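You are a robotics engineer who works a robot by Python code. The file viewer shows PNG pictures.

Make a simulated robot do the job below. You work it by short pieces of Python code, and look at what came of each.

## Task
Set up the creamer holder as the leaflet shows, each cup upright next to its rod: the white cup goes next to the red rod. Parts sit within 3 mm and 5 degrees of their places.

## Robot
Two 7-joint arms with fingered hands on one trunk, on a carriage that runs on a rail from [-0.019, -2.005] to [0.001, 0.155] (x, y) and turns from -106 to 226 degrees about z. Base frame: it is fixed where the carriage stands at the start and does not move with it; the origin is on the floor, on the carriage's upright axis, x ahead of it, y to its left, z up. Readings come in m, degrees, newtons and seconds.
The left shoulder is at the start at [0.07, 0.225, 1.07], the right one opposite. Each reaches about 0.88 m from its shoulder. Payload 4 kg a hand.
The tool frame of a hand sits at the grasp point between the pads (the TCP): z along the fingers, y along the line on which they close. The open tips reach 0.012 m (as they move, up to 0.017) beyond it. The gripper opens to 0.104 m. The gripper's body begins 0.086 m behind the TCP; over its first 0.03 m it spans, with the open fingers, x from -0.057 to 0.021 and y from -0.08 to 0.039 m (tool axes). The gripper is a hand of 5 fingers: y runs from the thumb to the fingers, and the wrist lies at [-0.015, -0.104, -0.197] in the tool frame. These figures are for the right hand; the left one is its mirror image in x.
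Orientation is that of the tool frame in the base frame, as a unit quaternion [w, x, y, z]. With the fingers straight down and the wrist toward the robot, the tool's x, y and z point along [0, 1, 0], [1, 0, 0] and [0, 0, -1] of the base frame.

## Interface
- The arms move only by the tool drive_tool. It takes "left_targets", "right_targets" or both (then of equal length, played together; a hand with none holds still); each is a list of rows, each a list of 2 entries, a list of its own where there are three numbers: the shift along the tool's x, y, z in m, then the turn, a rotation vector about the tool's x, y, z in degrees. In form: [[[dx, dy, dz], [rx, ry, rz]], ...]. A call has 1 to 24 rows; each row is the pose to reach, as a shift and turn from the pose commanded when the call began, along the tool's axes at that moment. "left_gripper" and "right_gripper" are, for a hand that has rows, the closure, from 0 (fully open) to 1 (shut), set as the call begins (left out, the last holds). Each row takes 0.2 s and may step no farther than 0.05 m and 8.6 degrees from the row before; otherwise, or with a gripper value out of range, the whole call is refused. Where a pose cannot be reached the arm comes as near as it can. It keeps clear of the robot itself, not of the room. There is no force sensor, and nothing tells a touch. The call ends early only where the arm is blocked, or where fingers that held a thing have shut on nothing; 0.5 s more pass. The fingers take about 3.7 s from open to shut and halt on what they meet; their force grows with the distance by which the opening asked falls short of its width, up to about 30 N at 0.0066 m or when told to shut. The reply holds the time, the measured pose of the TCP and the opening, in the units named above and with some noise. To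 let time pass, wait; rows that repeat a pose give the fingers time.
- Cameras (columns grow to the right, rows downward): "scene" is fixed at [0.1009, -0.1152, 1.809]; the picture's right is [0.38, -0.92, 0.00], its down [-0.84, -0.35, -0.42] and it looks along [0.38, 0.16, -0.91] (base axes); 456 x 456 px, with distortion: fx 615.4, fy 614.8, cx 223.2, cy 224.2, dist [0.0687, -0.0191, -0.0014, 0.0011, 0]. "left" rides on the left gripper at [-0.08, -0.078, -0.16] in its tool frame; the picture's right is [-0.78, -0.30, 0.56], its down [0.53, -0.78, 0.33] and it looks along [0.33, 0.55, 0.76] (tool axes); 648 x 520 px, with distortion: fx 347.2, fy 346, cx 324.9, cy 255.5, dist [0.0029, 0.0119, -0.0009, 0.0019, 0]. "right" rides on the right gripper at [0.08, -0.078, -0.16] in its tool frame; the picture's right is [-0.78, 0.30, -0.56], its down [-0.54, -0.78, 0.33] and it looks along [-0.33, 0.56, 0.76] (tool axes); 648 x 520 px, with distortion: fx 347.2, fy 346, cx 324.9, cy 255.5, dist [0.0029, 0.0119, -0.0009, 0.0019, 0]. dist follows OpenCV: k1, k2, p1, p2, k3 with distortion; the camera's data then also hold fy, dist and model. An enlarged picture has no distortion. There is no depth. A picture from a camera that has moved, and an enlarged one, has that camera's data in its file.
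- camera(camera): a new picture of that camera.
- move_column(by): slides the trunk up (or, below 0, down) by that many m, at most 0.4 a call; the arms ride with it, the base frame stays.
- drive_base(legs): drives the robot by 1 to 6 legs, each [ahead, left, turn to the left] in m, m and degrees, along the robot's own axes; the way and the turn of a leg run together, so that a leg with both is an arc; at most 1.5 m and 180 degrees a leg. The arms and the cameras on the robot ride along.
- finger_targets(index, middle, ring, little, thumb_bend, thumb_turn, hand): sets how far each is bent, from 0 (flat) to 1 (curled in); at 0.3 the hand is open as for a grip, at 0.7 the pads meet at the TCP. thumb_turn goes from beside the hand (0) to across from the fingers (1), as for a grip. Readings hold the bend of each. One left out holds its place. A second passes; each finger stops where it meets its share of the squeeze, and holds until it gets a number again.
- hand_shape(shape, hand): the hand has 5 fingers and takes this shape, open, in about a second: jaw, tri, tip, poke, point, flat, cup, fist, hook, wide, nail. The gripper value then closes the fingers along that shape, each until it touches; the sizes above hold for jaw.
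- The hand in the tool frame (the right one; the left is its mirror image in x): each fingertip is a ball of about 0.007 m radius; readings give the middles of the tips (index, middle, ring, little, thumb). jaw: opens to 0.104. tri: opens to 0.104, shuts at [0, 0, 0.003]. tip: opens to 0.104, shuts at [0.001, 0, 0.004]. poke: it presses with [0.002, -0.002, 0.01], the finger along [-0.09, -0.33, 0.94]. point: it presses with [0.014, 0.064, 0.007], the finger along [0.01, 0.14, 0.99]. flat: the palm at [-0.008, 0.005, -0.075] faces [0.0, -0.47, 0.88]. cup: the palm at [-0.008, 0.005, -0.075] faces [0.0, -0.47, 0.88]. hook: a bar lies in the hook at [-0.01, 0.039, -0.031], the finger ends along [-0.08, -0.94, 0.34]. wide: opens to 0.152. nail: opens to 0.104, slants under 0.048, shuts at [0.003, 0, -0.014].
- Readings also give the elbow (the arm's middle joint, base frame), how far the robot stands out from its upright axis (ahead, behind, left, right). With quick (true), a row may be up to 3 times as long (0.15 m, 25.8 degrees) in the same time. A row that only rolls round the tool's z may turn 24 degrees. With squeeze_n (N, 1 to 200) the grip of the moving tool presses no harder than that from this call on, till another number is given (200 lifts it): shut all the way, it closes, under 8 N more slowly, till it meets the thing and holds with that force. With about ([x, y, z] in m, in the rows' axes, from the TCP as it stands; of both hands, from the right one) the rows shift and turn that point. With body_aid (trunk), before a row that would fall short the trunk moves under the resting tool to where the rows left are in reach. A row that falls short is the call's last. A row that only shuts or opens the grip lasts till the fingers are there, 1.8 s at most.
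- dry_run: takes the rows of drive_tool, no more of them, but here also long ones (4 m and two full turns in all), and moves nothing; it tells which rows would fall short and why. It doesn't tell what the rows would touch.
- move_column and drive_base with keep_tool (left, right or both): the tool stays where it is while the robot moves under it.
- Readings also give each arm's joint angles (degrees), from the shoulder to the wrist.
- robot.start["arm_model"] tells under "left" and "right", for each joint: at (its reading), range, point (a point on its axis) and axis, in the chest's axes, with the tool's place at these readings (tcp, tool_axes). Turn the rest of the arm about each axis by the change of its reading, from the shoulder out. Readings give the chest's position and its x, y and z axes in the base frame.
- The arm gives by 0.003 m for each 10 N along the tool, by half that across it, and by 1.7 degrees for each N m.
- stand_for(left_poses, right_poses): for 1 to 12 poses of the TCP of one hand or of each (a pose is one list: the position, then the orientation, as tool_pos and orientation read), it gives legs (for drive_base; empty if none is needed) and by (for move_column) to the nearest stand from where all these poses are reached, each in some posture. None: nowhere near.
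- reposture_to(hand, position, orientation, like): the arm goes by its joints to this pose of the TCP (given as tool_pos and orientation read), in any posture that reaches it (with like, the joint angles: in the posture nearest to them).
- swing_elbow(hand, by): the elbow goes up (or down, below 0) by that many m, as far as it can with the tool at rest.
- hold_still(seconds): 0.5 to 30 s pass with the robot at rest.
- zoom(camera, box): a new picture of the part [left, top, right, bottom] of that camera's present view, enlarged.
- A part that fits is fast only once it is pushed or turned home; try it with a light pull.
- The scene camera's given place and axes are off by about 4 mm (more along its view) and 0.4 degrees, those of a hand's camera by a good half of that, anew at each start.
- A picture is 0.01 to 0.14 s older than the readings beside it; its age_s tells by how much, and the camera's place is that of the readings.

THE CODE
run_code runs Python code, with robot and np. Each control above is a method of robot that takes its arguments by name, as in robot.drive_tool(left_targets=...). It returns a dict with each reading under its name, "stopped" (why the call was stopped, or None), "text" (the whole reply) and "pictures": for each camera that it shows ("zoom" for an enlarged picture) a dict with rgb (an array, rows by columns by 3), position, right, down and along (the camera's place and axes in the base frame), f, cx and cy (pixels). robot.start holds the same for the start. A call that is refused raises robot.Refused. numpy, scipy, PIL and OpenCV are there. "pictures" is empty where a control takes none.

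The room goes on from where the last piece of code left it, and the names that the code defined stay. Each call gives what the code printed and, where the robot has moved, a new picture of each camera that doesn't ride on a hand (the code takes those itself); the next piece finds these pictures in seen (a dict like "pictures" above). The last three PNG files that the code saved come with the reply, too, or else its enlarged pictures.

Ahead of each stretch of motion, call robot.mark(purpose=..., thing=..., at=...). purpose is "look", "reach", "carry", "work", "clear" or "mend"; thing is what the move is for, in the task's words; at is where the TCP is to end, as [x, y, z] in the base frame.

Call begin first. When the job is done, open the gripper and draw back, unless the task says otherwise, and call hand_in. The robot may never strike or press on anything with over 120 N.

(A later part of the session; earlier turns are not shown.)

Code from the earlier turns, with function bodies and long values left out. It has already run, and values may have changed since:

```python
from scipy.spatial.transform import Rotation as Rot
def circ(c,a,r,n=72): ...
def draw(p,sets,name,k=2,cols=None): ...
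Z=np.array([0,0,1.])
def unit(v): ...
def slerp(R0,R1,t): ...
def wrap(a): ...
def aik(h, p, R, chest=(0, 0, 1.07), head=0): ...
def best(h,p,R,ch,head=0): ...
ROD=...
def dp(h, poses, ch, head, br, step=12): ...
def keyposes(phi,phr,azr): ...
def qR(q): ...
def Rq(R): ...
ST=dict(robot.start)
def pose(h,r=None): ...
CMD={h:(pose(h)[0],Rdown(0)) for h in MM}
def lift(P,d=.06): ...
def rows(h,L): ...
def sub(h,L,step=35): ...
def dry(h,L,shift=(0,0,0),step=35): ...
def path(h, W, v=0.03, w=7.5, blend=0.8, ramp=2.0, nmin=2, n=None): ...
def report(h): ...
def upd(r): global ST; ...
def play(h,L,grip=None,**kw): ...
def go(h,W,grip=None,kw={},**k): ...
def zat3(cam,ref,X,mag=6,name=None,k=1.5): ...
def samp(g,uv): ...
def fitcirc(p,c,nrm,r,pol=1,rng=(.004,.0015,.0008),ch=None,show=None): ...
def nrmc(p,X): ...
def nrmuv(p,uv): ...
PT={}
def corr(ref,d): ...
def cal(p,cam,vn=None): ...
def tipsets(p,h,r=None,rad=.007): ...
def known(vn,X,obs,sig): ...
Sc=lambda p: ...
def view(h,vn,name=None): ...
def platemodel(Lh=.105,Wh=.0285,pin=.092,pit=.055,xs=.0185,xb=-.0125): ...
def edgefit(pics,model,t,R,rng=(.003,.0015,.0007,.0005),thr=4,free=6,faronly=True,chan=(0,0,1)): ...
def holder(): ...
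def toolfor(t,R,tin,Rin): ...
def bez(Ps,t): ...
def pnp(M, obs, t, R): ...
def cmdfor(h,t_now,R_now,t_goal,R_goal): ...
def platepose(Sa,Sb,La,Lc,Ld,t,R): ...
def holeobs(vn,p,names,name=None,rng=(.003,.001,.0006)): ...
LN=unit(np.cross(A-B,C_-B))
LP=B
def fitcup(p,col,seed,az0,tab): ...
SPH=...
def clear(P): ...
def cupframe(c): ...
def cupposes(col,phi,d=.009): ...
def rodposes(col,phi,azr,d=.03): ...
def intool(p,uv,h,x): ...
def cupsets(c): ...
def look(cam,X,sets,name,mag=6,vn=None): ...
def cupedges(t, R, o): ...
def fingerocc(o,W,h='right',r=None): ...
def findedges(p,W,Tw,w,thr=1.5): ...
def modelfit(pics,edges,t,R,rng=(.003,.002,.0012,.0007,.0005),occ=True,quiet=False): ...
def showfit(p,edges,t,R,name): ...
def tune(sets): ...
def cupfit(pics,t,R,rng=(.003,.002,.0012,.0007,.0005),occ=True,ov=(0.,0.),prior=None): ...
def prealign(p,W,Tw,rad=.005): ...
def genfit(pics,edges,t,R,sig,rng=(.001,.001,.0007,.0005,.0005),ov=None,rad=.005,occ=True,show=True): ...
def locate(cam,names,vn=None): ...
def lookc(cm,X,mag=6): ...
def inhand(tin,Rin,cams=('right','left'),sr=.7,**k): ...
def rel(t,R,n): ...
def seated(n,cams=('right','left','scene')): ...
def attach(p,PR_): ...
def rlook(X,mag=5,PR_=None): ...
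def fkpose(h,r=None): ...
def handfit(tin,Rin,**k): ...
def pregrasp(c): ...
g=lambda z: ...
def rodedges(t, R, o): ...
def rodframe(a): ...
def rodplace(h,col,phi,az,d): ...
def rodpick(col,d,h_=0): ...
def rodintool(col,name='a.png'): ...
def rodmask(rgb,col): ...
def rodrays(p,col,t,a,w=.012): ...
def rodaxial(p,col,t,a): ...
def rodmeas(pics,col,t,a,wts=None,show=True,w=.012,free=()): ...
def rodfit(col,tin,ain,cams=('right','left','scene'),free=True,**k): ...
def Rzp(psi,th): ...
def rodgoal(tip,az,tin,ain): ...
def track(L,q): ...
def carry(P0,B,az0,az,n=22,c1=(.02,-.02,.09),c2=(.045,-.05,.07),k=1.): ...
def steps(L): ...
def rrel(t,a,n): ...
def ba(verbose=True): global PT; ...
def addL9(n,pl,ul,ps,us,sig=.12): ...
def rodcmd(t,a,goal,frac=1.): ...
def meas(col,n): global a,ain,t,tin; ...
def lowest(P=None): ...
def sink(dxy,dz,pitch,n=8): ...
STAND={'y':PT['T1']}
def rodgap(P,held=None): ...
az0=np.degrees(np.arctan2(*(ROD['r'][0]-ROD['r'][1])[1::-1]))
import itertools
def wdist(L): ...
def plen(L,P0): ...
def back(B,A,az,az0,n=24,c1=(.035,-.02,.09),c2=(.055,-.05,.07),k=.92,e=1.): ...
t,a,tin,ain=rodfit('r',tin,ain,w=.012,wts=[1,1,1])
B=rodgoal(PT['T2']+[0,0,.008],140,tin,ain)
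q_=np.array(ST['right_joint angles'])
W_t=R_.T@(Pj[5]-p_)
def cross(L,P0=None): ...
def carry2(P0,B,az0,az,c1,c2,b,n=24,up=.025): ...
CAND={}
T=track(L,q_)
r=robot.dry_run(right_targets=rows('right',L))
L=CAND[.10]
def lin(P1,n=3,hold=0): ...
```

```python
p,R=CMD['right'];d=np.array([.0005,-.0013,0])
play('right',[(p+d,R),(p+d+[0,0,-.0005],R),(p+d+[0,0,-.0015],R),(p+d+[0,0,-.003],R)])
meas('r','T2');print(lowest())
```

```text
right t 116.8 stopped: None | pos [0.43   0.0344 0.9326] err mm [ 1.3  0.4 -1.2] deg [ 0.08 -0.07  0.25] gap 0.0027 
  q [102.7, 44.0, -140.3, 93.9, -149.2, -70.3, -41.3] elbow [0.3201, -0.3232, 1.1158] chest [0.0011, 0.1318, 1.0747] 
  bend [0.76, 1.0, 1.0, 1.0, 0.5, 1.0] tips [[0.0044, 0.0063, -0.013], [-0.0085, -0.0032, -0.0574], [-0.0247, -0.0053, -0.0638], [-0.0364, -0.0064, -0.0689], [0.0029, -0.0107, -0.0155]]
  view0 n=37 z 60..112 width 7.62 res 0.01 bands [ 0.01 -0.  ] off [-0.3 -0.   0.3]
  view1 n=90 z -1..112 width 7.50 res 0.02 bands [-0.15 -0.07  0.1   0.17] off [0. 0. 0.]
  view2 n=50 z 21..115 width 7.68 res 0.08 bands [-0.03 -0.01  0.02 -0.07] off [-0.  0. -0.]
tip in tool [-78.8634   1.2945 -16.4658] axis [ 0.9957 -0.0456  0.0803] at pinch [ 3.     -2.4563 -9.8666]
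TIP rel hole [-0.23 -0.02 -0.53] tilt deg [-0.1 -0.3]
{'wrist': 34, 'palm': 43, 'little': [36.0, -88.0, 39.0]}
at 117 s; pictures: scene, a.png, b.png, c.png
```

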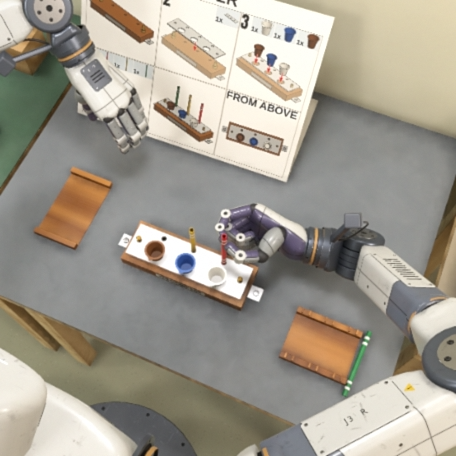

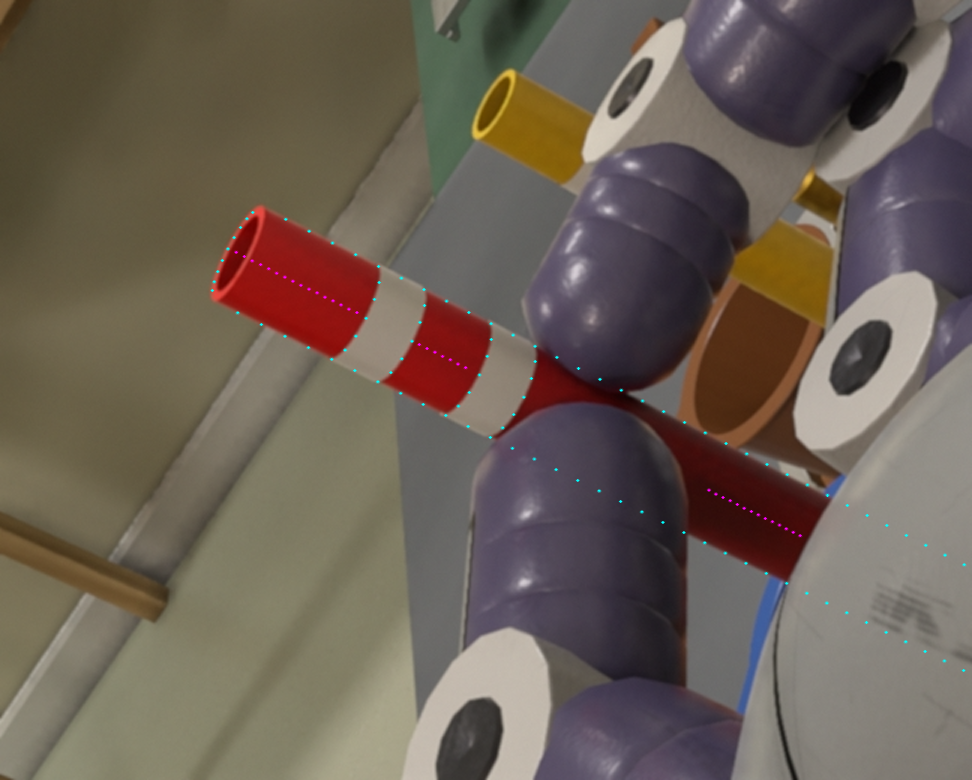

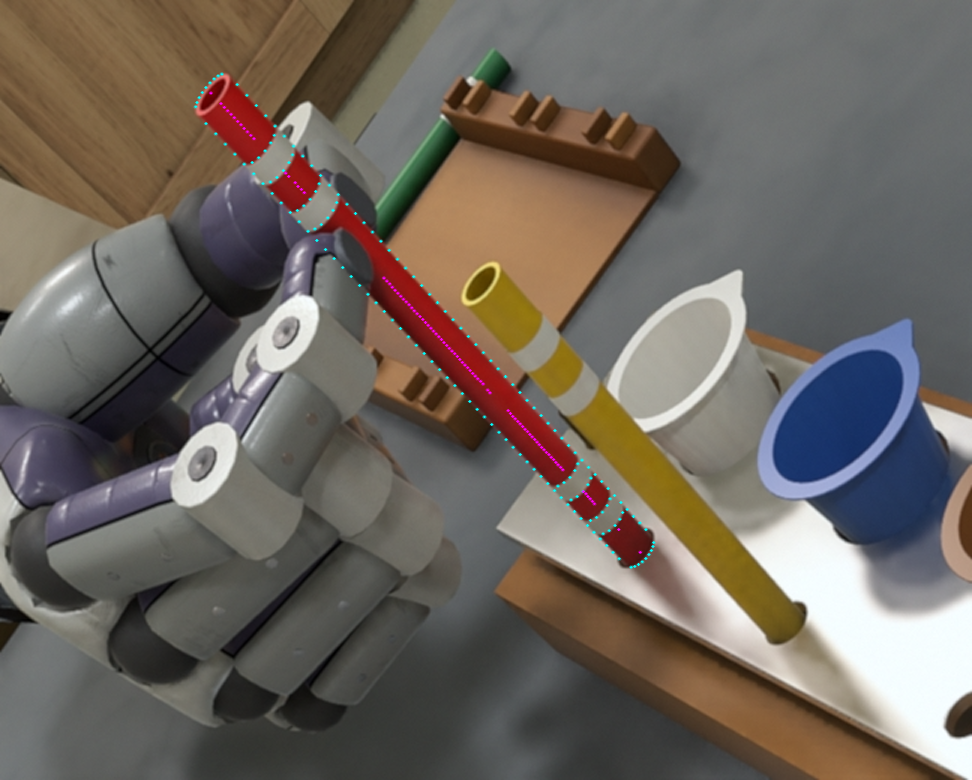

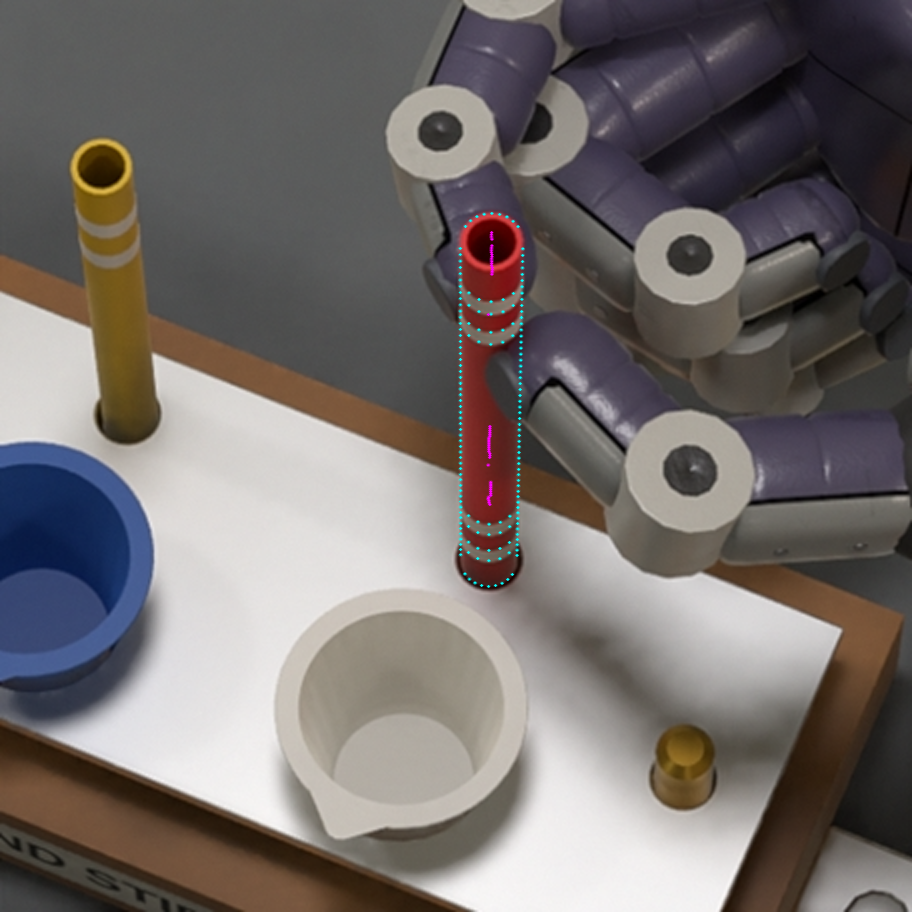

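```python
play('right',sink([.0002,0],-.0105,0,n=5))
meas('r','T2');print(lowest())
```

```text
right t 118.1 stopped: None | pos [0.4291 0.0324 0.9221] err mm [ 0.2 -1.6 -1.2] deg [ 0.09 -0.08  0.46] gap 0.0027 
  q [101.1, 43.5, -140.1, 92.9, -149.4, -70.6, -42.3] elbow [0.3248, -0.3178, 1.1098] chest [0.001, 0.1318, 1.0746] 
  bend [0.76, 1.0, 1.0, 1.0, 0.5, 1.0] tips [[0.0044, 0.0063, -0.013], [-0.0085, -0.0032, -0.0574], [-0.0247, -0.0053, -0.0638], [-0.0364, -0.0064, -0.0689], [0.0029, -0.0107, -0.0155]]
  view0 n=37 z 60..112 width 7.63 res 0.02 bands [ 0.01 -0.01] off [-0.7 -0.3 -0.2]
  view1 n=79 z 14..105 width 7.44 res 0.03 bands [-0.12  0.05  0.07] off [ 0. -0.  0.]
  view2 n=28 z 23..116 width 7.57 res 0.06 bands [ 0.03 -0.03 -0.07] off [-0.  0. -0.]
tip in tool [-79.4615   0.869  -16.2378] axis [ 0.9958 -0.0445  0.0807] at pinch [ 3.     -2.8126 -9.5586]
TIP rel hole [ -0.53  -0.19 -11.59] tilt deg [-0.07 -0.23]
{'wrist': 23, 'palm': 32, 'little': [36.0, -88.0, 28.0]}
at 118 s; pictures: scene, a.png, b.png, c.png
```

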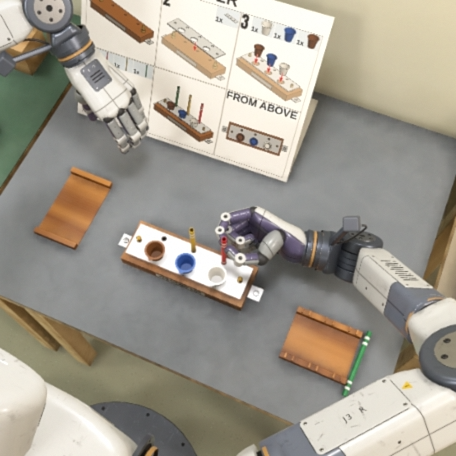

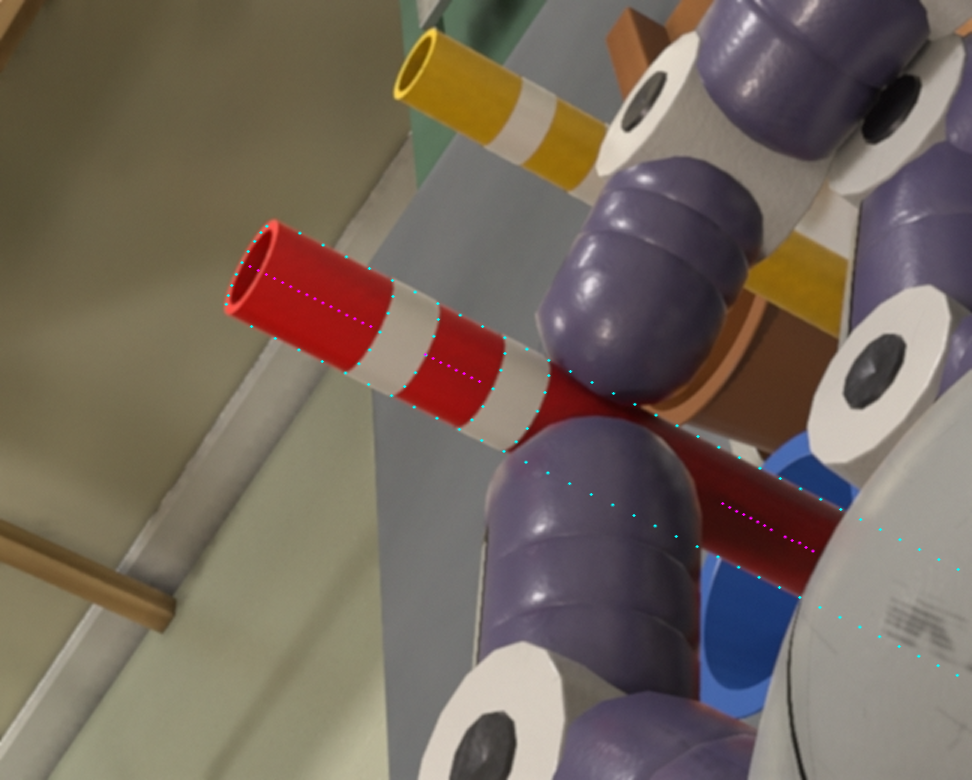

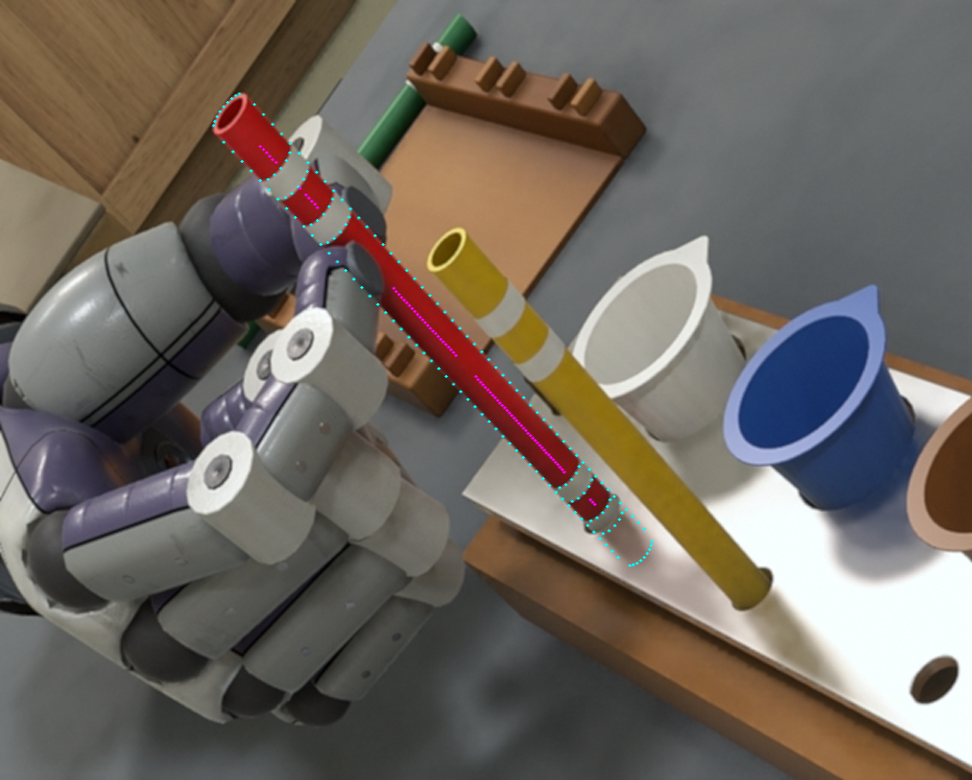

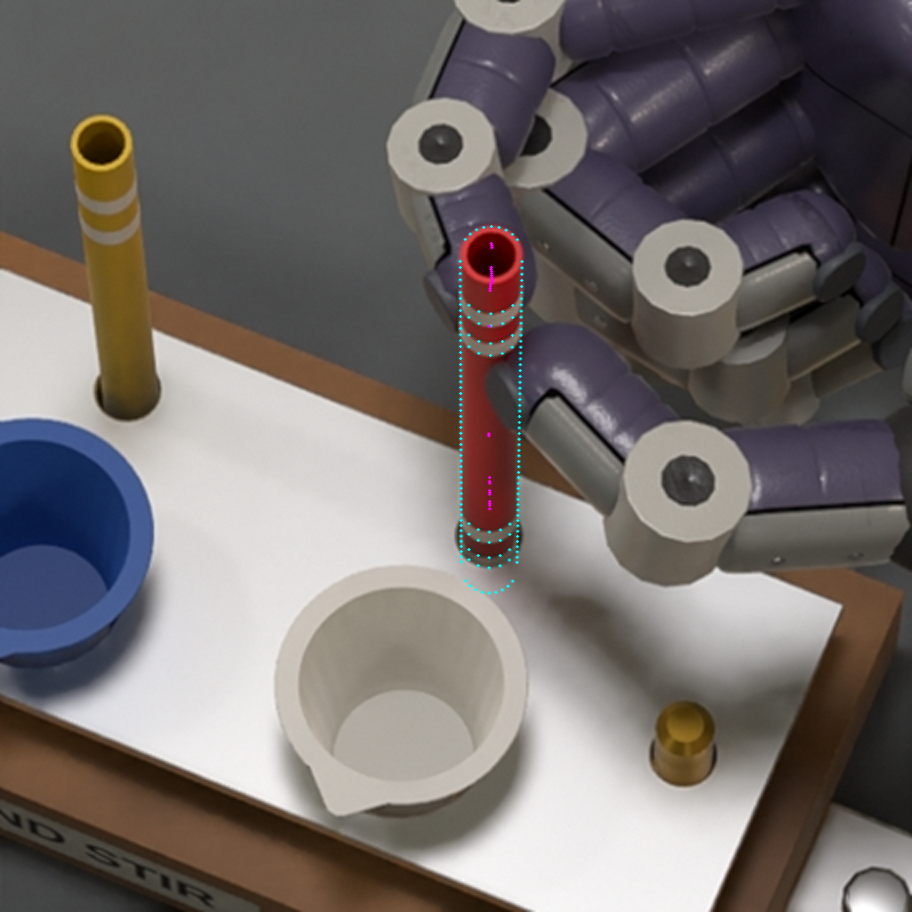

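```python
p,R=CMD['right'];d=np.array([.0006,.0002,0])
play('right',[(p+d,R),(p+d+[0,0,-.0005],R),(p+d+[0,0,-.002],R),(p+d+[0,0,-.004],R)])
meas('r','T2');print(lowest())
if (t-PT['T2'])[2]<-.014:
    c=t+a*.082-PT['T2'];print('pinch off',c*1e3)
    L=sink(-c[:2]*.7,-.0295-(t-PT['T2'])[2],-3.5,n=8);print(lowest(L[-1]))
    play('right',L)
    Pc,Rc=CMD['right'];tin=Rc.T@(PT['T2']+[0,0,-.028]-Pc);ain=Rc.T@Z
    meas('r','T2');print(lowest())
```

```text
right t 119.4 stopped: None | pos [0.4303 0.0338 0.9185] err mm [ 0.8 -0.4 -0.8] deg [ 0.01 -0.04  0.33] gap 0.0027 
  q [100.3, 43.2, -139.9, 92.2, -149.4, -70.8, -42.5] elbow [0.3252, -0.3147, 1.1056] chest [0.001, 0.1318, 1.0747] 
  bend [0.76, 1.0, 1.0, 1.0, 0.5, 1.0] tips [[0.0044, 0.0063, -0.013], [-0.0085, -0.0032, -0.0574], [-0.0247, -0.0053, -0.0638], [-0.0364, -0.0064, -0.0689], [0.0029, -0.0107, -0.0155]]
  view0 n=38 z 59..112 width 7.62 res 0.02 bands [ 0.   -0.02] off [-0.1 -0.3 -0.9]
  view1 n=84 z 24..110 width 7.42 res 0.04 bands [-0.12 -0.01  0.01] off [-0.  0. -0.]
  view2 n=29 z 23..116 width 7.30 res 0.09 bands [0.04 0.1  0.08] off [ 0. -0.  0.]
tip in tool [-80.0767   1.2546 -16.5411] axis [ 0.9959 -0.0442  0.0792] at pinch [ 3.     -2.4286 -9.9348]
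TIP rel hole [  0.5    0.13 -16.25] tilt deg [ 0.   -0.27]
{'wrist': 18, 'palm': 28, 'little': [37.0, -88.0, 24.0]}
pinch off [ 0.502  -0.259  65.7536]
{'wrist': 18, 'palm': 23, 'little': [37.0, -90.0, 15.0]}
right t 121.5 stopped: None | pos [0.4299 0.034  0.9062] err mm [ 0.6 -0.2  0.7] deg [0.03 0.34 0.31] gap 0.0027 
  q [100.3, 42.9, -140.4, 92.0, -151.1, -69.2, -43.9] elbow [0.3253, -0.3173, 1.1072] chest [0.001, 0.1318, 1.0747] 
  bend [0.76, 1.0, 1.0, 1.0, 0.5, 1.0] tips [[0.0044, 0.0063, -0.013], [-0.0085, -0.0032, -0.0574], [-0.0247, -0.0053, -0.0638], [-0.0364, -0.0064, -0.0689], [0.0029, -0.0107, -0.0155]]
  view0 n=31 z 59..112 width 7.62 res 0.04 bands [ 0.01 -0.01] off [-0.2  0.1  0.4]
  view1 n=75 z 31..112 width 7.43 res 0.03 bands [ 0.   -0.01] off [-0.  0. -0.]
  view2 n=25 z 24..114 width 7.74 res 0.08 bands [ 0.08 -0.07] off [ 0. -0.  0.]
tip in tool [-78.8664   0.9136 -11.872 ] axis [ 0.9989 -0.0407  0.024 ] at pinch [ 3.     -2.4254 -9.9013]
TIP rel hole [  0.31  -0.19 -28.04] tilt deg [-0.12  0.09]
{'wrist': 17, 'palm': 21, 'little': [38.0, -90.0, 13.0]}
at 122 s; pictures: scene, a.png, b.png, c.png
```

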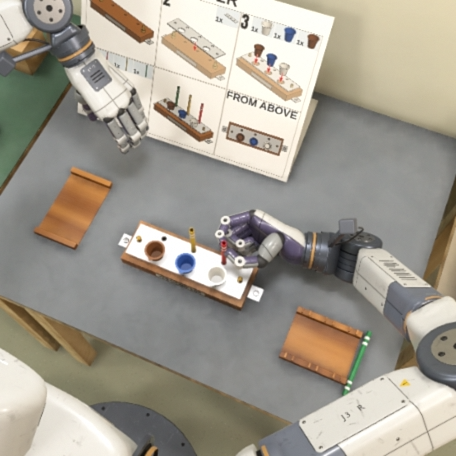

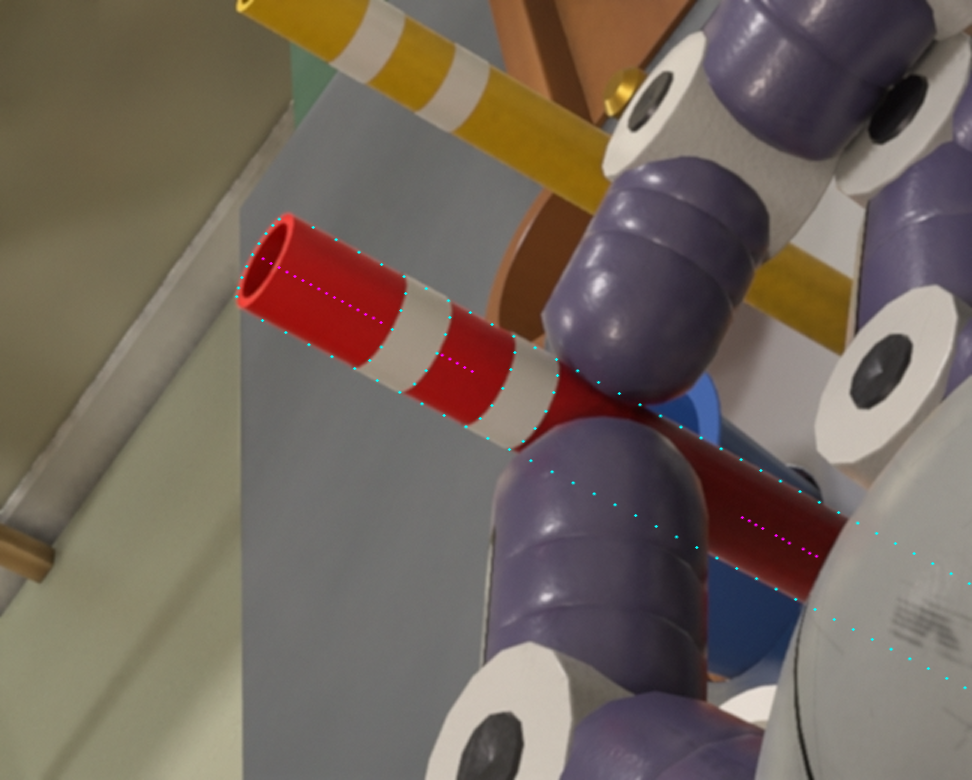

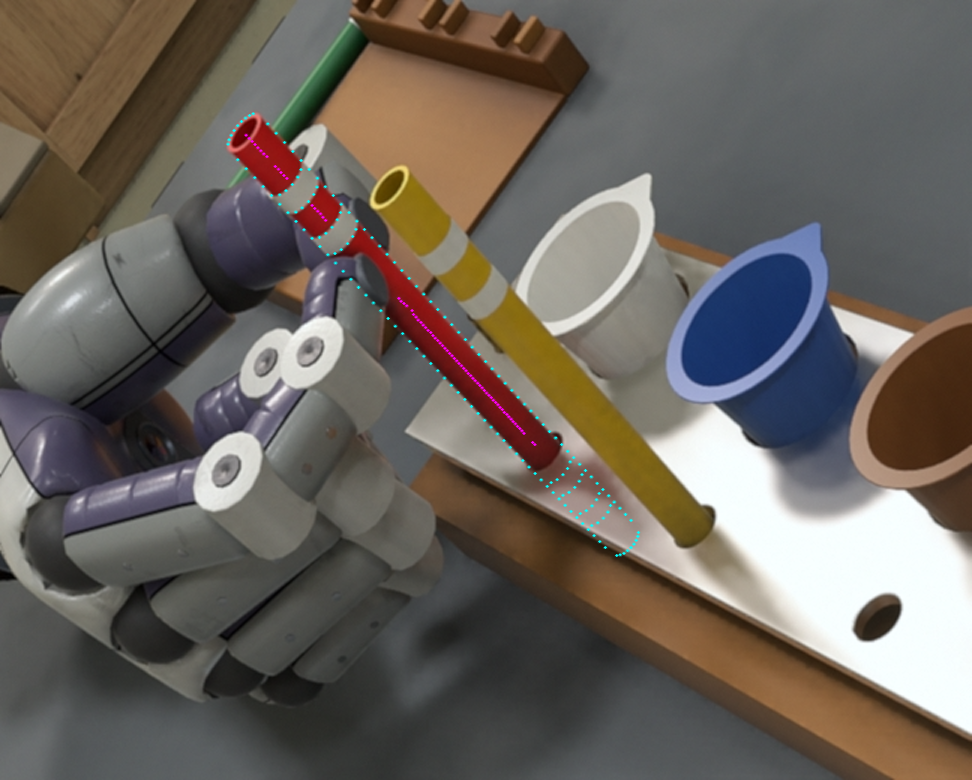

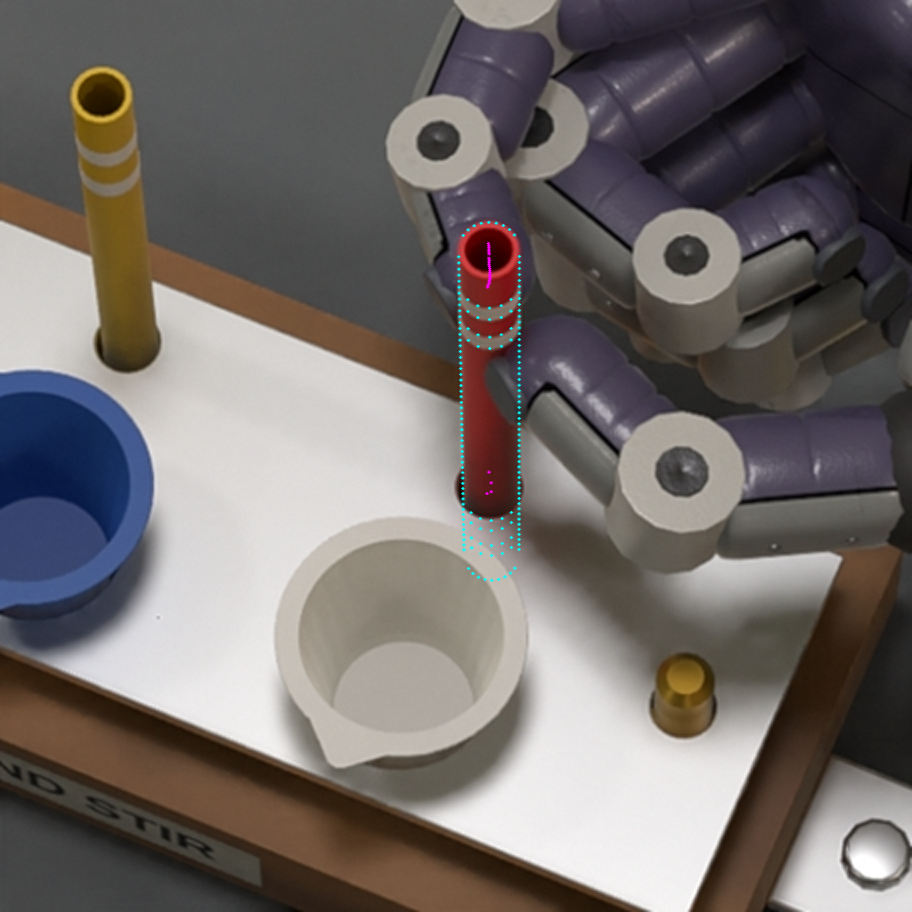

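```python
STAND['r']=PT['T2']
print(SPH)
def nb(L,T):
    out=[]
    for (p,R),q in zip(L,T):
        W=p+R@W_t;E=q[-3:]/100
        S=[(p+R@c,r) for c,r in SPH.values()]+[(W+(E-W)*s,.05+.015*s) for s in np.linspace(0,1,8)]
        def d(X,lo,hi):return np.linalg.norm(np.maximum(0,np.maximum(np.array(lo)-X,X-np.array(hi))))
        out.append(round(1e3*min(min(d(X,[.40,-2,0],[2,-.307,.85]),d(X,[.40,-2,0],[2,-.35,.92]))-r for X,r in S)))
    return out
# re-measure green
pics=[lookc('scene',(ROD['g'][0]+ROD['g'][1])/2,5),lookc('left',(ROD['g'][0]+ROD['g'][1])/2,6)]
tg,ag=rodmeas(pics,'g',ROD['g'][1],unit(ROD['g'][0]-ROD['g'][1]),w=.009);print(tg,tg+.112*ag)
A=rodpick('g',.031);A=(A[0]+.002*A[1][:,1],A[1]);Apre=lift(A,.009)
az0=np.degrees(np.arctan2(*(ROD['g'][0]-ROD['g'][1])[1::-1]));q_=np.array(ST['right_joint angles'])
CAND={}
for k in(1,1.2,1.35):
    res=[]
    for x1,x2 in itertools.product(np.arange(.12,.3,.02),np.arange(.03,.16,.02)):
        L=back(CMD['right'],Apre,140,az0,c1=(x1,.04,.07),c2=(x2,-.07,.03),k=k)
        if wdist(L)>.272:res.append((plen(L,CMD['right']),x1,x2))
    pl,x1,x2=min(res);L=back(CMD['right'],Apre,140,az0,c1=(x1,.04,.07),c2=(x2,-.07,.03),k=k);T=track(L,q_);CAND[k]=L
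    print(k,round(pl,3),x1,x2,np.round(steps(L),3),cross(L),T[:,7].max(),T[-1],min(nb(L,T)))
L=CAND[1.2];T=track(L,q_)
for P,q,n_ in zip(L,T,nb(L,T)):c=clear(P);print(P[0].round(3),rodgap(P),min(v[0] for v in c.values()),min(v[1] for v in c.values()),n_,q)
for az in(150,155,160,165,170):
    Bg=rodgoal(PT['T0']+[0,0,-.028],az,np.array([-.078,0,-.012]),unit(np.array([1,-.03,.024])));print(az,rodgap(Bg),clear(Bg))
```

```text
{'wrist': ([-0.015, -0.104, -0.197], 0.06), 'flange': ([-0.015, -0.056, -0.133], 0.045), 'cam': ([0.084, -0.085, -0.169], 0.03), 'palm1': ([0.0, -0.005, -0.075], 0.028), 'palm2': ([-0.036, 0.005, -0.075], 0.025), 'thb': ([0.0, -0.04, -0.06], 0.022), 'kn1': ([-0.045, 0.015, -0.035], 0.012), 'kn2': ([-0.028, 0.015, -0.03], 0.012), 'kn3': ([-0.011, 0.015, -0.03], 0.012)}
  view0 n=116 z 5..112 width 7.36 res 0.02 bands [] off [ 0. -0. -0.]
  view1 n=0  bands [] off [0. 0. 0.]
[ 0.3111 -0.2243  0.8483] [ 0.4228 -0.2309  0.8521]
1 0.367 0.21999999999999995 0.05 [8.437 0.02 ] [(7, array([ 0.157, -0.412,  1.158])), (18, array([0.275, 0.05 , 1.306]))] 120.0 [-40. 146.  12. 129. -92.  70. -16.   2.   0.  27. -28. 128.] 50
1.2 0.36 0.17999999999999997 0.07 [8.591 0.02 ] [(7, array([ 0.168, -0.4  ,  1.183])), (17, array([0.269, 0.046, 1.313]))] 83.0 [-40. 146.  12. 129. -92.  70. -16.   2.   0.  27. -28. 128.] 50
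1.35 0.353 0.17999999999999997 0.05 [8.713 0.02 ] [(7, array([ 0.17 , -0.394,  1.198])), (17, array([0.266, 0.044, 1.318]))] 127.0 [-40. 146.  12. 129. -92.  70. -16.   2.   0.  27. -28. 128.] 50
[0.432 0.03  0.907] {'y': 34, 'r': 6} 94 19 70 [ 103.   46. -141.   95. -151.  -65.  -45.    4.    0.   32.  -33.  111.]
[0.436 0.025 0.909] {'y': 42, 'r': 10} 119 35 70 [ 106.   50. -142.  100. -151.  -57.  -47.    8.    0.   30.  -34.  112.]
[0.441 0.019 0.911] {'y': 52, 'r': 14} 135 40 70 [ 111.   54. -144.  105. -152.  -49.  -48.    9.    0.   27.  -36.  113.]
[0.447 0.011 0.913] {'y': 64, 'r': 20} 140 46 72 [ 115.   58. -146.  110. -152.  -40.  -49.    9.    0.   25.  -38.  114.]
[0.453 0.001 0.915] {'y': 77, 'r': 28} 146 51 80 [ 119.   63. -146.  115. -156.  -30.  -47.   10.    1.   22.  -39.  114.]
[ 0.461 -0.01   0.916] {'y': 92, 'r': 38} 151 57 90 [ 123.   68. -146.  119. -163.  -19.  -40.   10.    6.   20.  -40.  114.]
[ 0.468 -0.024  0.917] {'y': 103, 'r': 49} 151 62 99 [ 135.   70. -146.  124. -163.  -10.  -37.   11.   91.   17.  -41.  115.]
[ 0.476 -0.039  0.916] {'y': 116, 'r': 63} 153 66 112 [ 160.   91. -146.  124. -163.  -41.   37.   74.  519.    9.  -43.  107.]
[ 0.482 -0.056  0.915] {'y': 131, 'r': 78} 156 70 126 [ 148.   88. -146.  114. -163.  -32.   23.   14.  447.   10.  -43.  109.]
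[ 0.487 -0.074  0.913] {'y': 146, 'r': 93} 159 73 141 [ 143.   90. -146.  109. -163.  -32.   35.   12.  511.    9.  -43.  108.]
[ 0.49  -0.093  0.91 ] {'y': 163, 'r': 109} 163 75 143 [ 126.   92. -130.  105. -163.  -36.   44.   17.  581.    8.  -43.  107.]
[ 0.49  -0.113  0.907] {'y': 178, 'r': 123} 166 76 134 [  60.   97.  -63.  106. -163.  -36.   48.   66.  599.    6.  -43.  109.]
[ 0.488 -0.133  0.902] {'y': 190, 'r': 135} 170 76 121 [ -22.  144.   -2.  138. -160.   32.   -6.   83.    0.   19.  -29.  132.]
[ 0.483 -0.151  0.897] {'y': 202, 'r': 147} 176 75 107 [ -23.  146.   -0.  138. -147.   37.  -11.   12.    1.   20.  -28.  133.]
[ 0.474 -0.169  0.892] {'y': 214, 'r': 159} 183 74 95 [ -23.  146.    2.  138. -135.   43.  -17.   12.    0.   20.  -28.  133.]
[ 0.464 -0.184  0.886] {'y': 222, 'r': 168} 192 72 85 [ -25.  146.    5.  138. -126.   49.  -21.   10.    0.   21.  -28.  132.]
[ 0.452 -0.198  0.879] {'y': 226, 'r': 172} 201 68 76 [ -27.  146.    7.  137. -118.   55.  -22.    8.    0.   22.  -28.  132.]
[ 0.439 -0.209  0.872] {'y': 230, 'r': 176} 210 64 70 [ -28.  146.    9.  136. -111.   60.  -23.    7.    0.   22.  -28.  131.]
[ 0.426 -0.218  0.865] {'y': 233, 'r': 179} 219 58 66 [ -31.  146.   10.  135. -105.   64.  -22.    6.    0.   23.  -28.  131.]
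[ 0.414 -0.225  0.857] {'y': 236, 'r': 182} 217 52 61 [-33. 146.  11. 133. -99.  67. -22.   6.   0.  24. -28. 130.]
[ 0.404 -0.229  0.849] {'y': 239, 'r': 185} 206 45 57 [-35. 146.  12. 131. -94.  69. -21.   5.   0.  25. -28. 130.]
[ 0.397 -0.232  0.841] {'y': 242, 'r': 187} 194 38 54 [-37. 146.  13. 129. -90.  71. -19.   4.   0.  26. -28. 129.]
[ 0.393 -0.233  0.832] {'y': 244, 'r': 189} 194 29 51 [-39. 146.  13. 129. -91.  70. -18.   2.   0.  26. -28. 128.]
[ 0.392 -0.234  0.823] {'y': 244, 'r': 190} 190 21 50 [-40. 146.  12. 129. -92.  70. -16.   2.   0.  27. -28. 128.]
150 {'y': -2, 'r': 35} {'wrist': (50, 7), 'flange': (91, 23), 'cam': (137, 136), 'palm1': (135, 54), 'palm2': (116, 21), 'thb': (168, 62), 'kn1': (151, 26), 'kn2': (162, 43), 'kn3': (170, 60)}
155 {'y': 1, 'r': 42} {'wrist': (36, 7), 'flange': (83, 23), 'cam': (126, 136), 'palm1': (132, 54), 'palm2': (115, 21), 'thb': (164, 62), 'kn1': (151, 26), 'kn2': (163, 43), 'kn3': (171, 60)}
160 {'y': 3, 'r': 48} {'wrist': (23, 7), 'flange': (75, 23), 'cam': (115, 136), 'palm1': (130, 54), 'palm2': (113, 21), 'thb': (160, 62), 'kn1': (152, 26), 'kn2': (163, 43), 'kn3': (171, 60)}
165 {'y': 7, 'r': 54} {'wrist': (11, 7), 'flange': (68, 23), 'cam': (106, 136), 'palm1': (128, 54), 'palm2': (112, 21), 'thb': (156, 62), 'kn1': (152, 26), 'kn2': (164, 43), 'kn3': (172, 60)}
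170 {'y': 10, 'r': 59} {'wrist': (0, 7), 'flange': (62, 23), 'cam': (97, 136), 'palm1': (127, 54), 'palm2': (111, 21), 'thb': (152, 62), 'kn1': (153, 26), 'kn2': (165, 43), 'kn3': (173, 60)}
at 122 s; pictures: a.png, b.png
```

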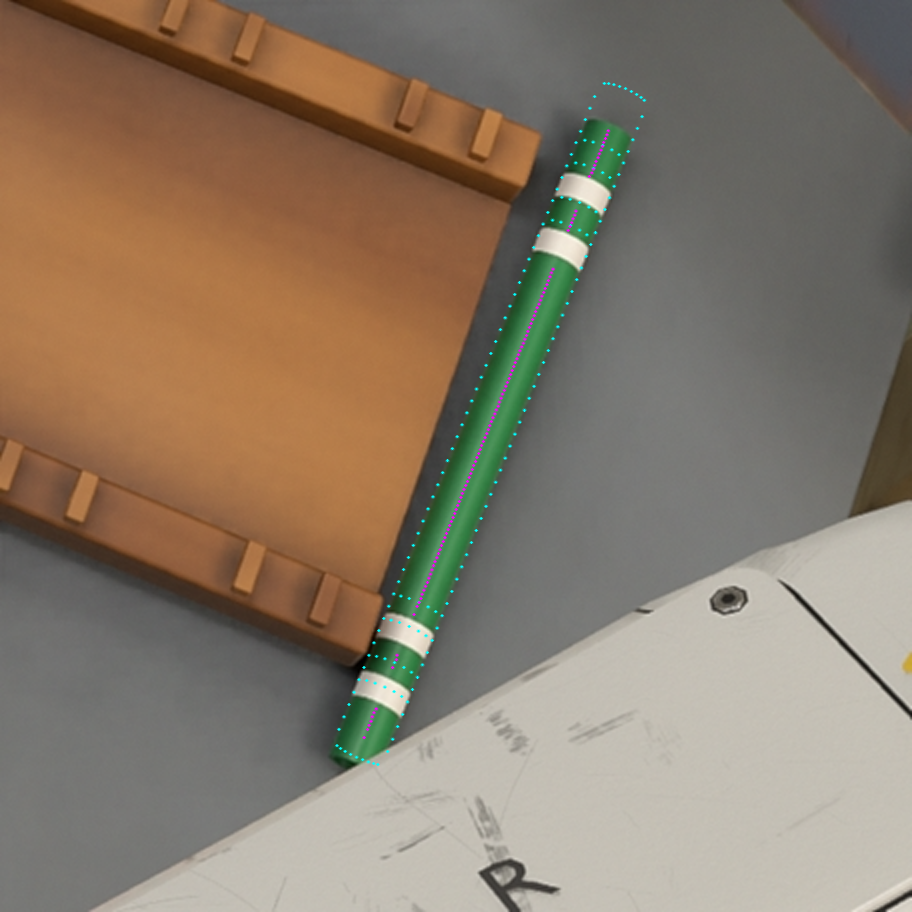

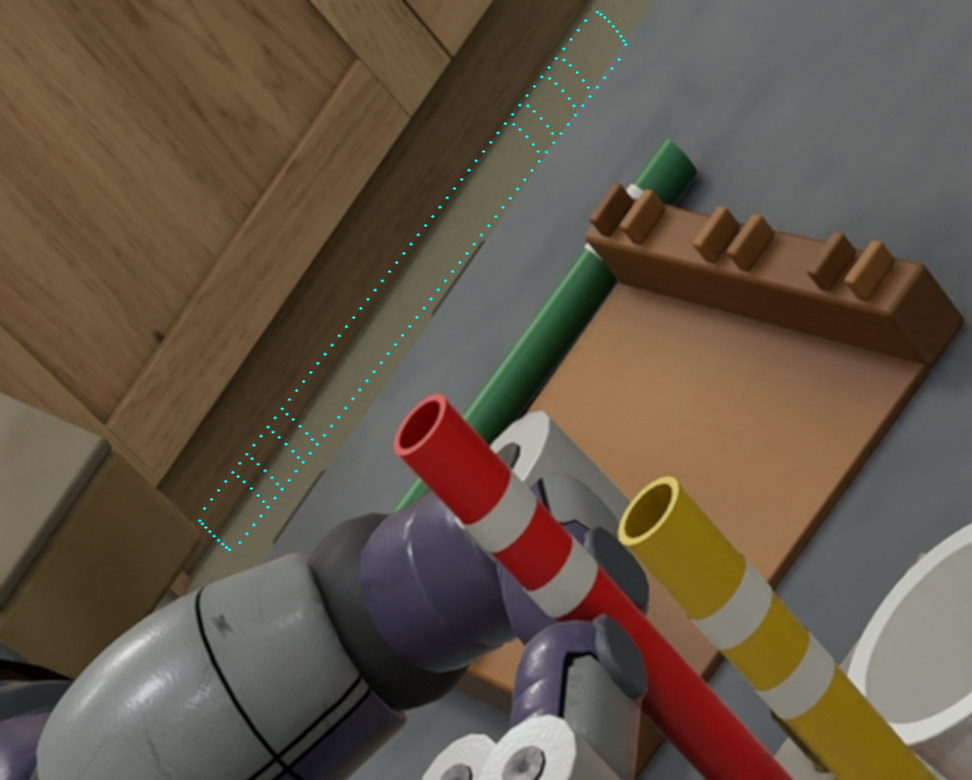

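```python
p,R=CMD['right'];c0=np.r_[PT['T2'][:2],p[2]+.003]
def rz(d):return Rot.from_rotvec([0,0,np.radians(d)]).as_matrix()
q1=lookc('scene',c0+[.02,-.04,0],5)
S=[circ(c0+rz(140-az)@(PT['T1']-PT['T0']),Z,.004,24) for az in(150,160,170)]
draw(q1,S,'a.png',2)
q2=lookc('scene',c0+[.07,-.13,0],2.2)
S=[]
for az in(150,160,170):
    pts=[]
    for zz in(.885,):
        e=unit(np.cross(LN,Z));o=LP+np.cross(LN,e)*(zz-LP[2])/np.cross(LN,e)[2]
        pts+=[np.r_[PT['T2'][:2],0]+rz(140-az)@(X-np.r_[PT['T0'][:2],0]) for X in [o+e*s for s in np.linspace(-.6,.6,300)] if X[1]>-.015]
    S.append(np.array(pts))
S.append(circ(p+R@W_t,Z,.06,60))
draw(q2,S,'b.png',2);print(LP,LN)
```

```text
[ 0.635  -0.0151  0.8219] [-0.8733 -0.0214  0.4866]
at 122 s; pictures: a.png, b.png
```

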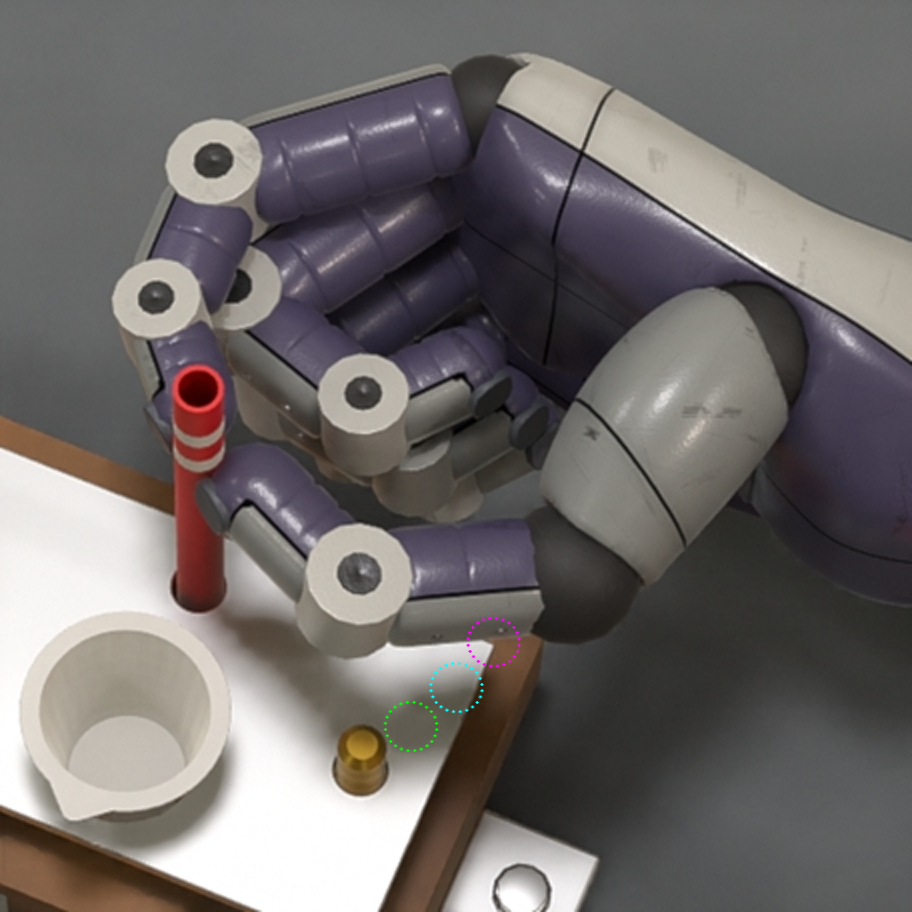

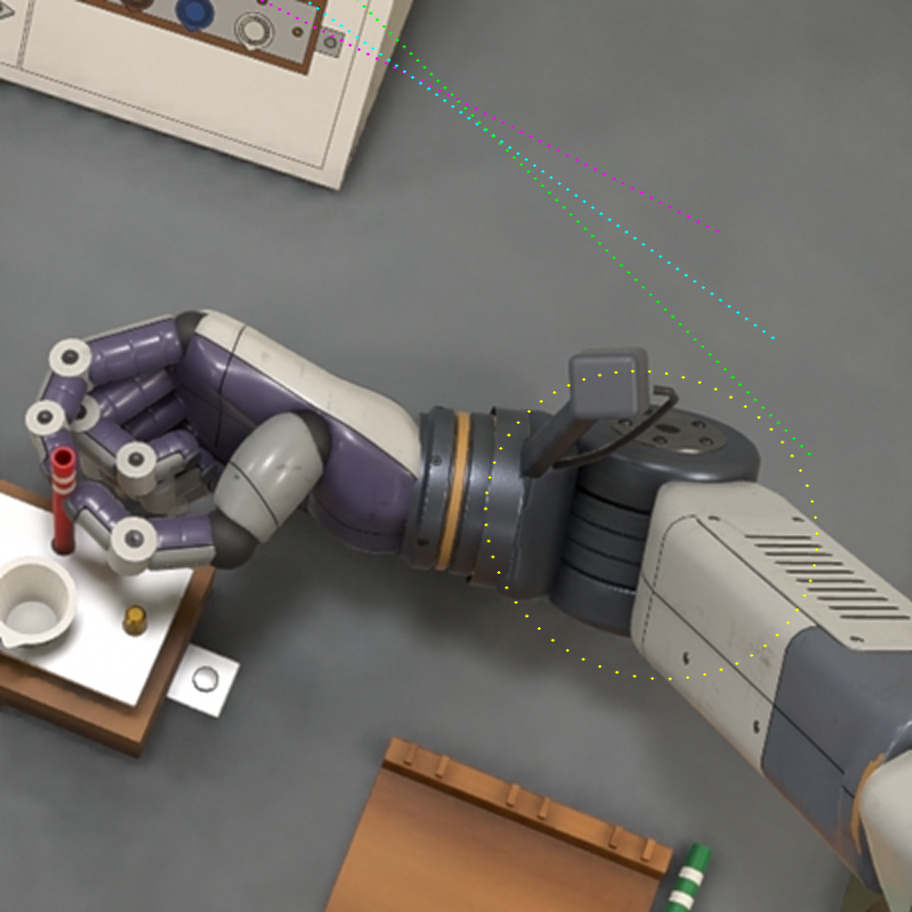

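```python
def back2(B,A,az,az0,c1,c2,b,n=24,sk=1.):
    D0=Rzp(az0,90).T@A[1];D1=Rzp(az,0).T@B[1];L=[]
    for u in 1-np.arange(1,n+1)/n:
        s_=np.clip((u*n-1)/(n-1.6),0,1);s_=.95*s_+.05*(3*s_**2-2*s_**3)
        uu=(.7*u+.3*(3*u*u-2*u**3))
        L.append((bez([A[0],A[0]+[-.005,0,.06],A[0]+c1,B[0]+c2,B[0]+B[1]@[.02,-.008,-.032],B[0]],uu),Rzp(az0+(az-az0)*s_,90*(1-s_-b*np.sin(np.pi*s_**sk)))@slerp(D0,D1,s_)))
    return L
def tilt(P,deg,c=np.array([.0026,0,-.0115])):
    R=P[1]@Rot.from_rotvec([0,np.radians(deg),0]).as_matrix();return P[0]+P[1]@c-R@c,R
A=rodpick('g',.033);A=tilt((A[0]+.002*A[1][:,1],A[1]),-7);Apre=lift(A,.009);print(A[1][:,2])
CAND={}
for b in(.06,.08,.10,.12):
    res=[]
    for x1,x2 in itertools.product(np.arange(.08,.3,.02),np.arange(.03,.2,.02)):
        L=back2(CMD['right'],Apre,140,az0,(x1,.06,.08),(x2,-.05,.05),b,sk=1.3)
        if wdist(L)>.272:res.append((plen(L,CMD['right']),x1,x2))
    pl,x1,x2=min(res);L=back2(CMD['right'],Apre,140,az0,(x1,.06,.08),(x2,-.05,.05),b,sk=1.3);T=track(L,q_);CAND[b]=L
    print(b,round(pl,3),round(x1,2),round(x2,2),np.round(steps(L),3),cross(L)[0],T[:,7:9].max(0),T[-1],min(nb(L,T)))
    print('   ',robot.dry_run(right_targets=rows('right',L))['text'].split('\n')[0])
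L=CAND[.08];T=track(L,q_)
for P,q,n_ in zip(L,T,nb(L,T)):c=clear(P);print(P[0].round(3),rodgap(P),min(v[0] for v in c.values()),min(v[1] for v in c.values()),n_,q)
```

```text
[-0.1216  0.0078 -0.9925]
0.06 0.379 0.26 0.03 [8.138 0.022] (8, array([ 0.156, -0.413,  1.154])) [ 43. 380.] [ 119.   58. -135.  125.  -99.  101.  -27.    1.    0.   25.  -37.  115.] 50
    right hand would fall short: row 8, 9, 10, 11, 12, 13, 14, 15, 16, 17, 18, 19, 20, 21, 22, 23, 24 (row 8: joint 3, 5 at its end (1 is at the shoulder); short by 0.005 m and 2.0 degrees; another posture of the arm reaches the last pose; with body_aid the robot looks for a place from which the rows are in reach)
0.08 0.386 0.26 0.05 [8.245 0.022] (8, array([ 0.157, -0.414,  1.146])) [ 34. 105.] [ 120.   58. -136.  125.  -99.  101.  -26.    1.    0.   25.  -37.  116.] 50
    right hand would fall short: row 9, 10, 11, 12, 13, 14, 15, 16, 17, 18, 19, 20, 21, 22, 23, 24 (row 9: joint 3, 5 at its end (1 is at the shoulder); short by 0.01 m and 4.0 degrees; another posture of the arm reaches the last pose; with body_aid the robot looks for a place from which the rows are in reach)
0.1 0.387 0.28 0.03 [8.357 0.022] (8, array([ 0.152, -0.418,  1.136])) [29. 58.] [ 122.   56. -139.  125.  -98.   99.  -26.    1.    0.   25.  -37.  117.] 50
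    every row is in reach
0.12 0.387 0.28 0.03 [8.471 0.022] (8, array([ 0.148, -0.421,  1.126])) [10. 13.] [ 124.   55. -142.  125.  -97.   97.  -26.    1.    0.   25.  -36.  118.] 50
    every row is in reach
[0.432 0.03  0.909] {'y': 34, 'r': 6} 92 17 69 [ 102.   45. -141.   94. -151.  -66.  -45.    3.    0.   32.  -33.  111.]
[0.436 0.026 0.912] {'y': 42, 'r': 9} 115 30 68 [ 105.   49. -142.   99. -150.  -59.  -47.    7.    0.   30.  -34.  112.]
[0.441 0.02  0.916] {'y': 51, 'r': 13} 135 41 67 [ 108.   54. -143.  104. -149.  -52.  -48.    8.    0.   28.  -36.  113.]
[0.447 0.013 0.919] {'y': 62, 'r': 18} 139 47 64 [ 112.   58. -144.  108. -149.  -44.  -50.    8.    0.   25.  -38.  113.]
[0.455 0.005 0.922] {'y': 75, 'r': 25} 143 53 68 [ 115.   62. -145.  113. -149.  -35.  -50.    8.    0.   23.  -39.  113.]
[ 0.463 -0.004  0.925] {'y': 88, 'r': 34} 147 58 76 [ 119.   66. -146.  116. -149.  -27.  -51.    9.    0.   21.  -40.  113.]
[ 0.472 -0.016  0.926] {'y': 98, 'r': 45} 148 63 83 [ 123.   70. -146.  120. -151.  -17.  -49.    9.    1.   19.  -41.  113.]
[ 0.482 -0.03   0.927] {'y': 111, 'r': 58} 147 67 91 [ 126.   73. -146.  123. -159.   -8.  -42.    9.    8.   17.  -42.  113.]
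[ 0.491 -0.046  0.926] {'y': 125, 'r': 73} 146 70 100 [ 138.   75. -146.  127. -162.    1.  -38.   12.  105.   15.  -42.  114.]
[ 0.499 -0.063  0.925] {'y': 141, 'r': 89} 146 73 112 [ 127.   80. -141.  128. -129.   14.  -72.   34.    0.   14.  -43.  111.]
[ 0.505 -0.081  0.922] {'y': 157, 'r': 106} 148 74 124 [ 126.   81. -138.  131. -135.   24.  -66.   10.    0.   13.  -43.  110.]
[ 0.508 -0.101  0.918] {'y': 174, 'r': 121} 150 75 135 [ 127.   82. -137.  133. -138.   34.  -62.   10.    0.   13.  -43.  110.]
[ 0.508 -0.12   0.912] {'y': 188, 'r': 134} 154 74 124 [ 128.   81. -136.  134. -139.   44.  -59.   10.    0.   13.  -43.  110.]
[ 0.504 -0.14   0.906] {'y': 200, 'r': 146} 159 73 114 [ 129.   80. -136.  136. -139.   54.  -56.   10.    0.   14.  -43.  111.]
[ 0.496 -0.158  0.9  ] {'y': 211, 'r': 157} 166 72 100 [ 129.   78. -136.  137. -138.   63.  -53.    9.    0.   14.  -42.  112.]
[ 0.484 -0.175  0.892] {'y': 222, 'r': 167} 176 69 87 [ 130.   76. -136.  138. -135.   72.  -50.    9.    0.   15.  -42.  113.]
[ 0.469 -0.19   0.884] {'y': 230, 'r': 176} 187 67 77 [ 130.   73. -137.  138. -132.   80.  -46.    8.    0.   17.  -41.  113.]
[ 0.453 -0.203  0.876] {'y': 233, 'r': 179} 199 63 69 [ 129.   70. -137.  138. -127.   87.  -42.    7.    0.   18.  -41.  114.]
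[ 0.436 -0.213  0.868] {'y': 235, 'r': 181} 211 58 63 [ 128.   67. -137.  137. -122.   92.  -38.    5.    0.   19.  -40.  115.]
[ 0.42  -0.221  0.859] {'y': 237, 'r': 183} 221 53 60 [ 127.   65. -137.  135. -116.   96.  -35.    6.    0.   21.  -39.  116.]
[ 0.407 -0.227  0.85 ] {'y': 239, 'r': 185} 214 46 58 [ 125.   62. -137.  133. -110.   99.  -31.    6.    0.   22.  -39.  116.]
[ 0.396 -0.231  0.841] {'y': 241, 'r': 186} 195 39 54 [ 123.   60. -136.  130. -104.  101.  -29.    6.    0.   23.  -38.  116.]
[ 0.39  -0.233  0.832] {'y': 243, 'r': 188} 173 31 52 [ 121.   58. -136.  125.  -98.  102.  -27.    6.    0.   24.  -37.  116.]
[ 0.388 -0.234  0.824] {'y': 243, 'r': 189} 170 22 50 [ 120.   58. -136.  125.  -99.  101.  -26.    1.    0.   25.  -37.  116.]
at 122 s; pictures: scene
```

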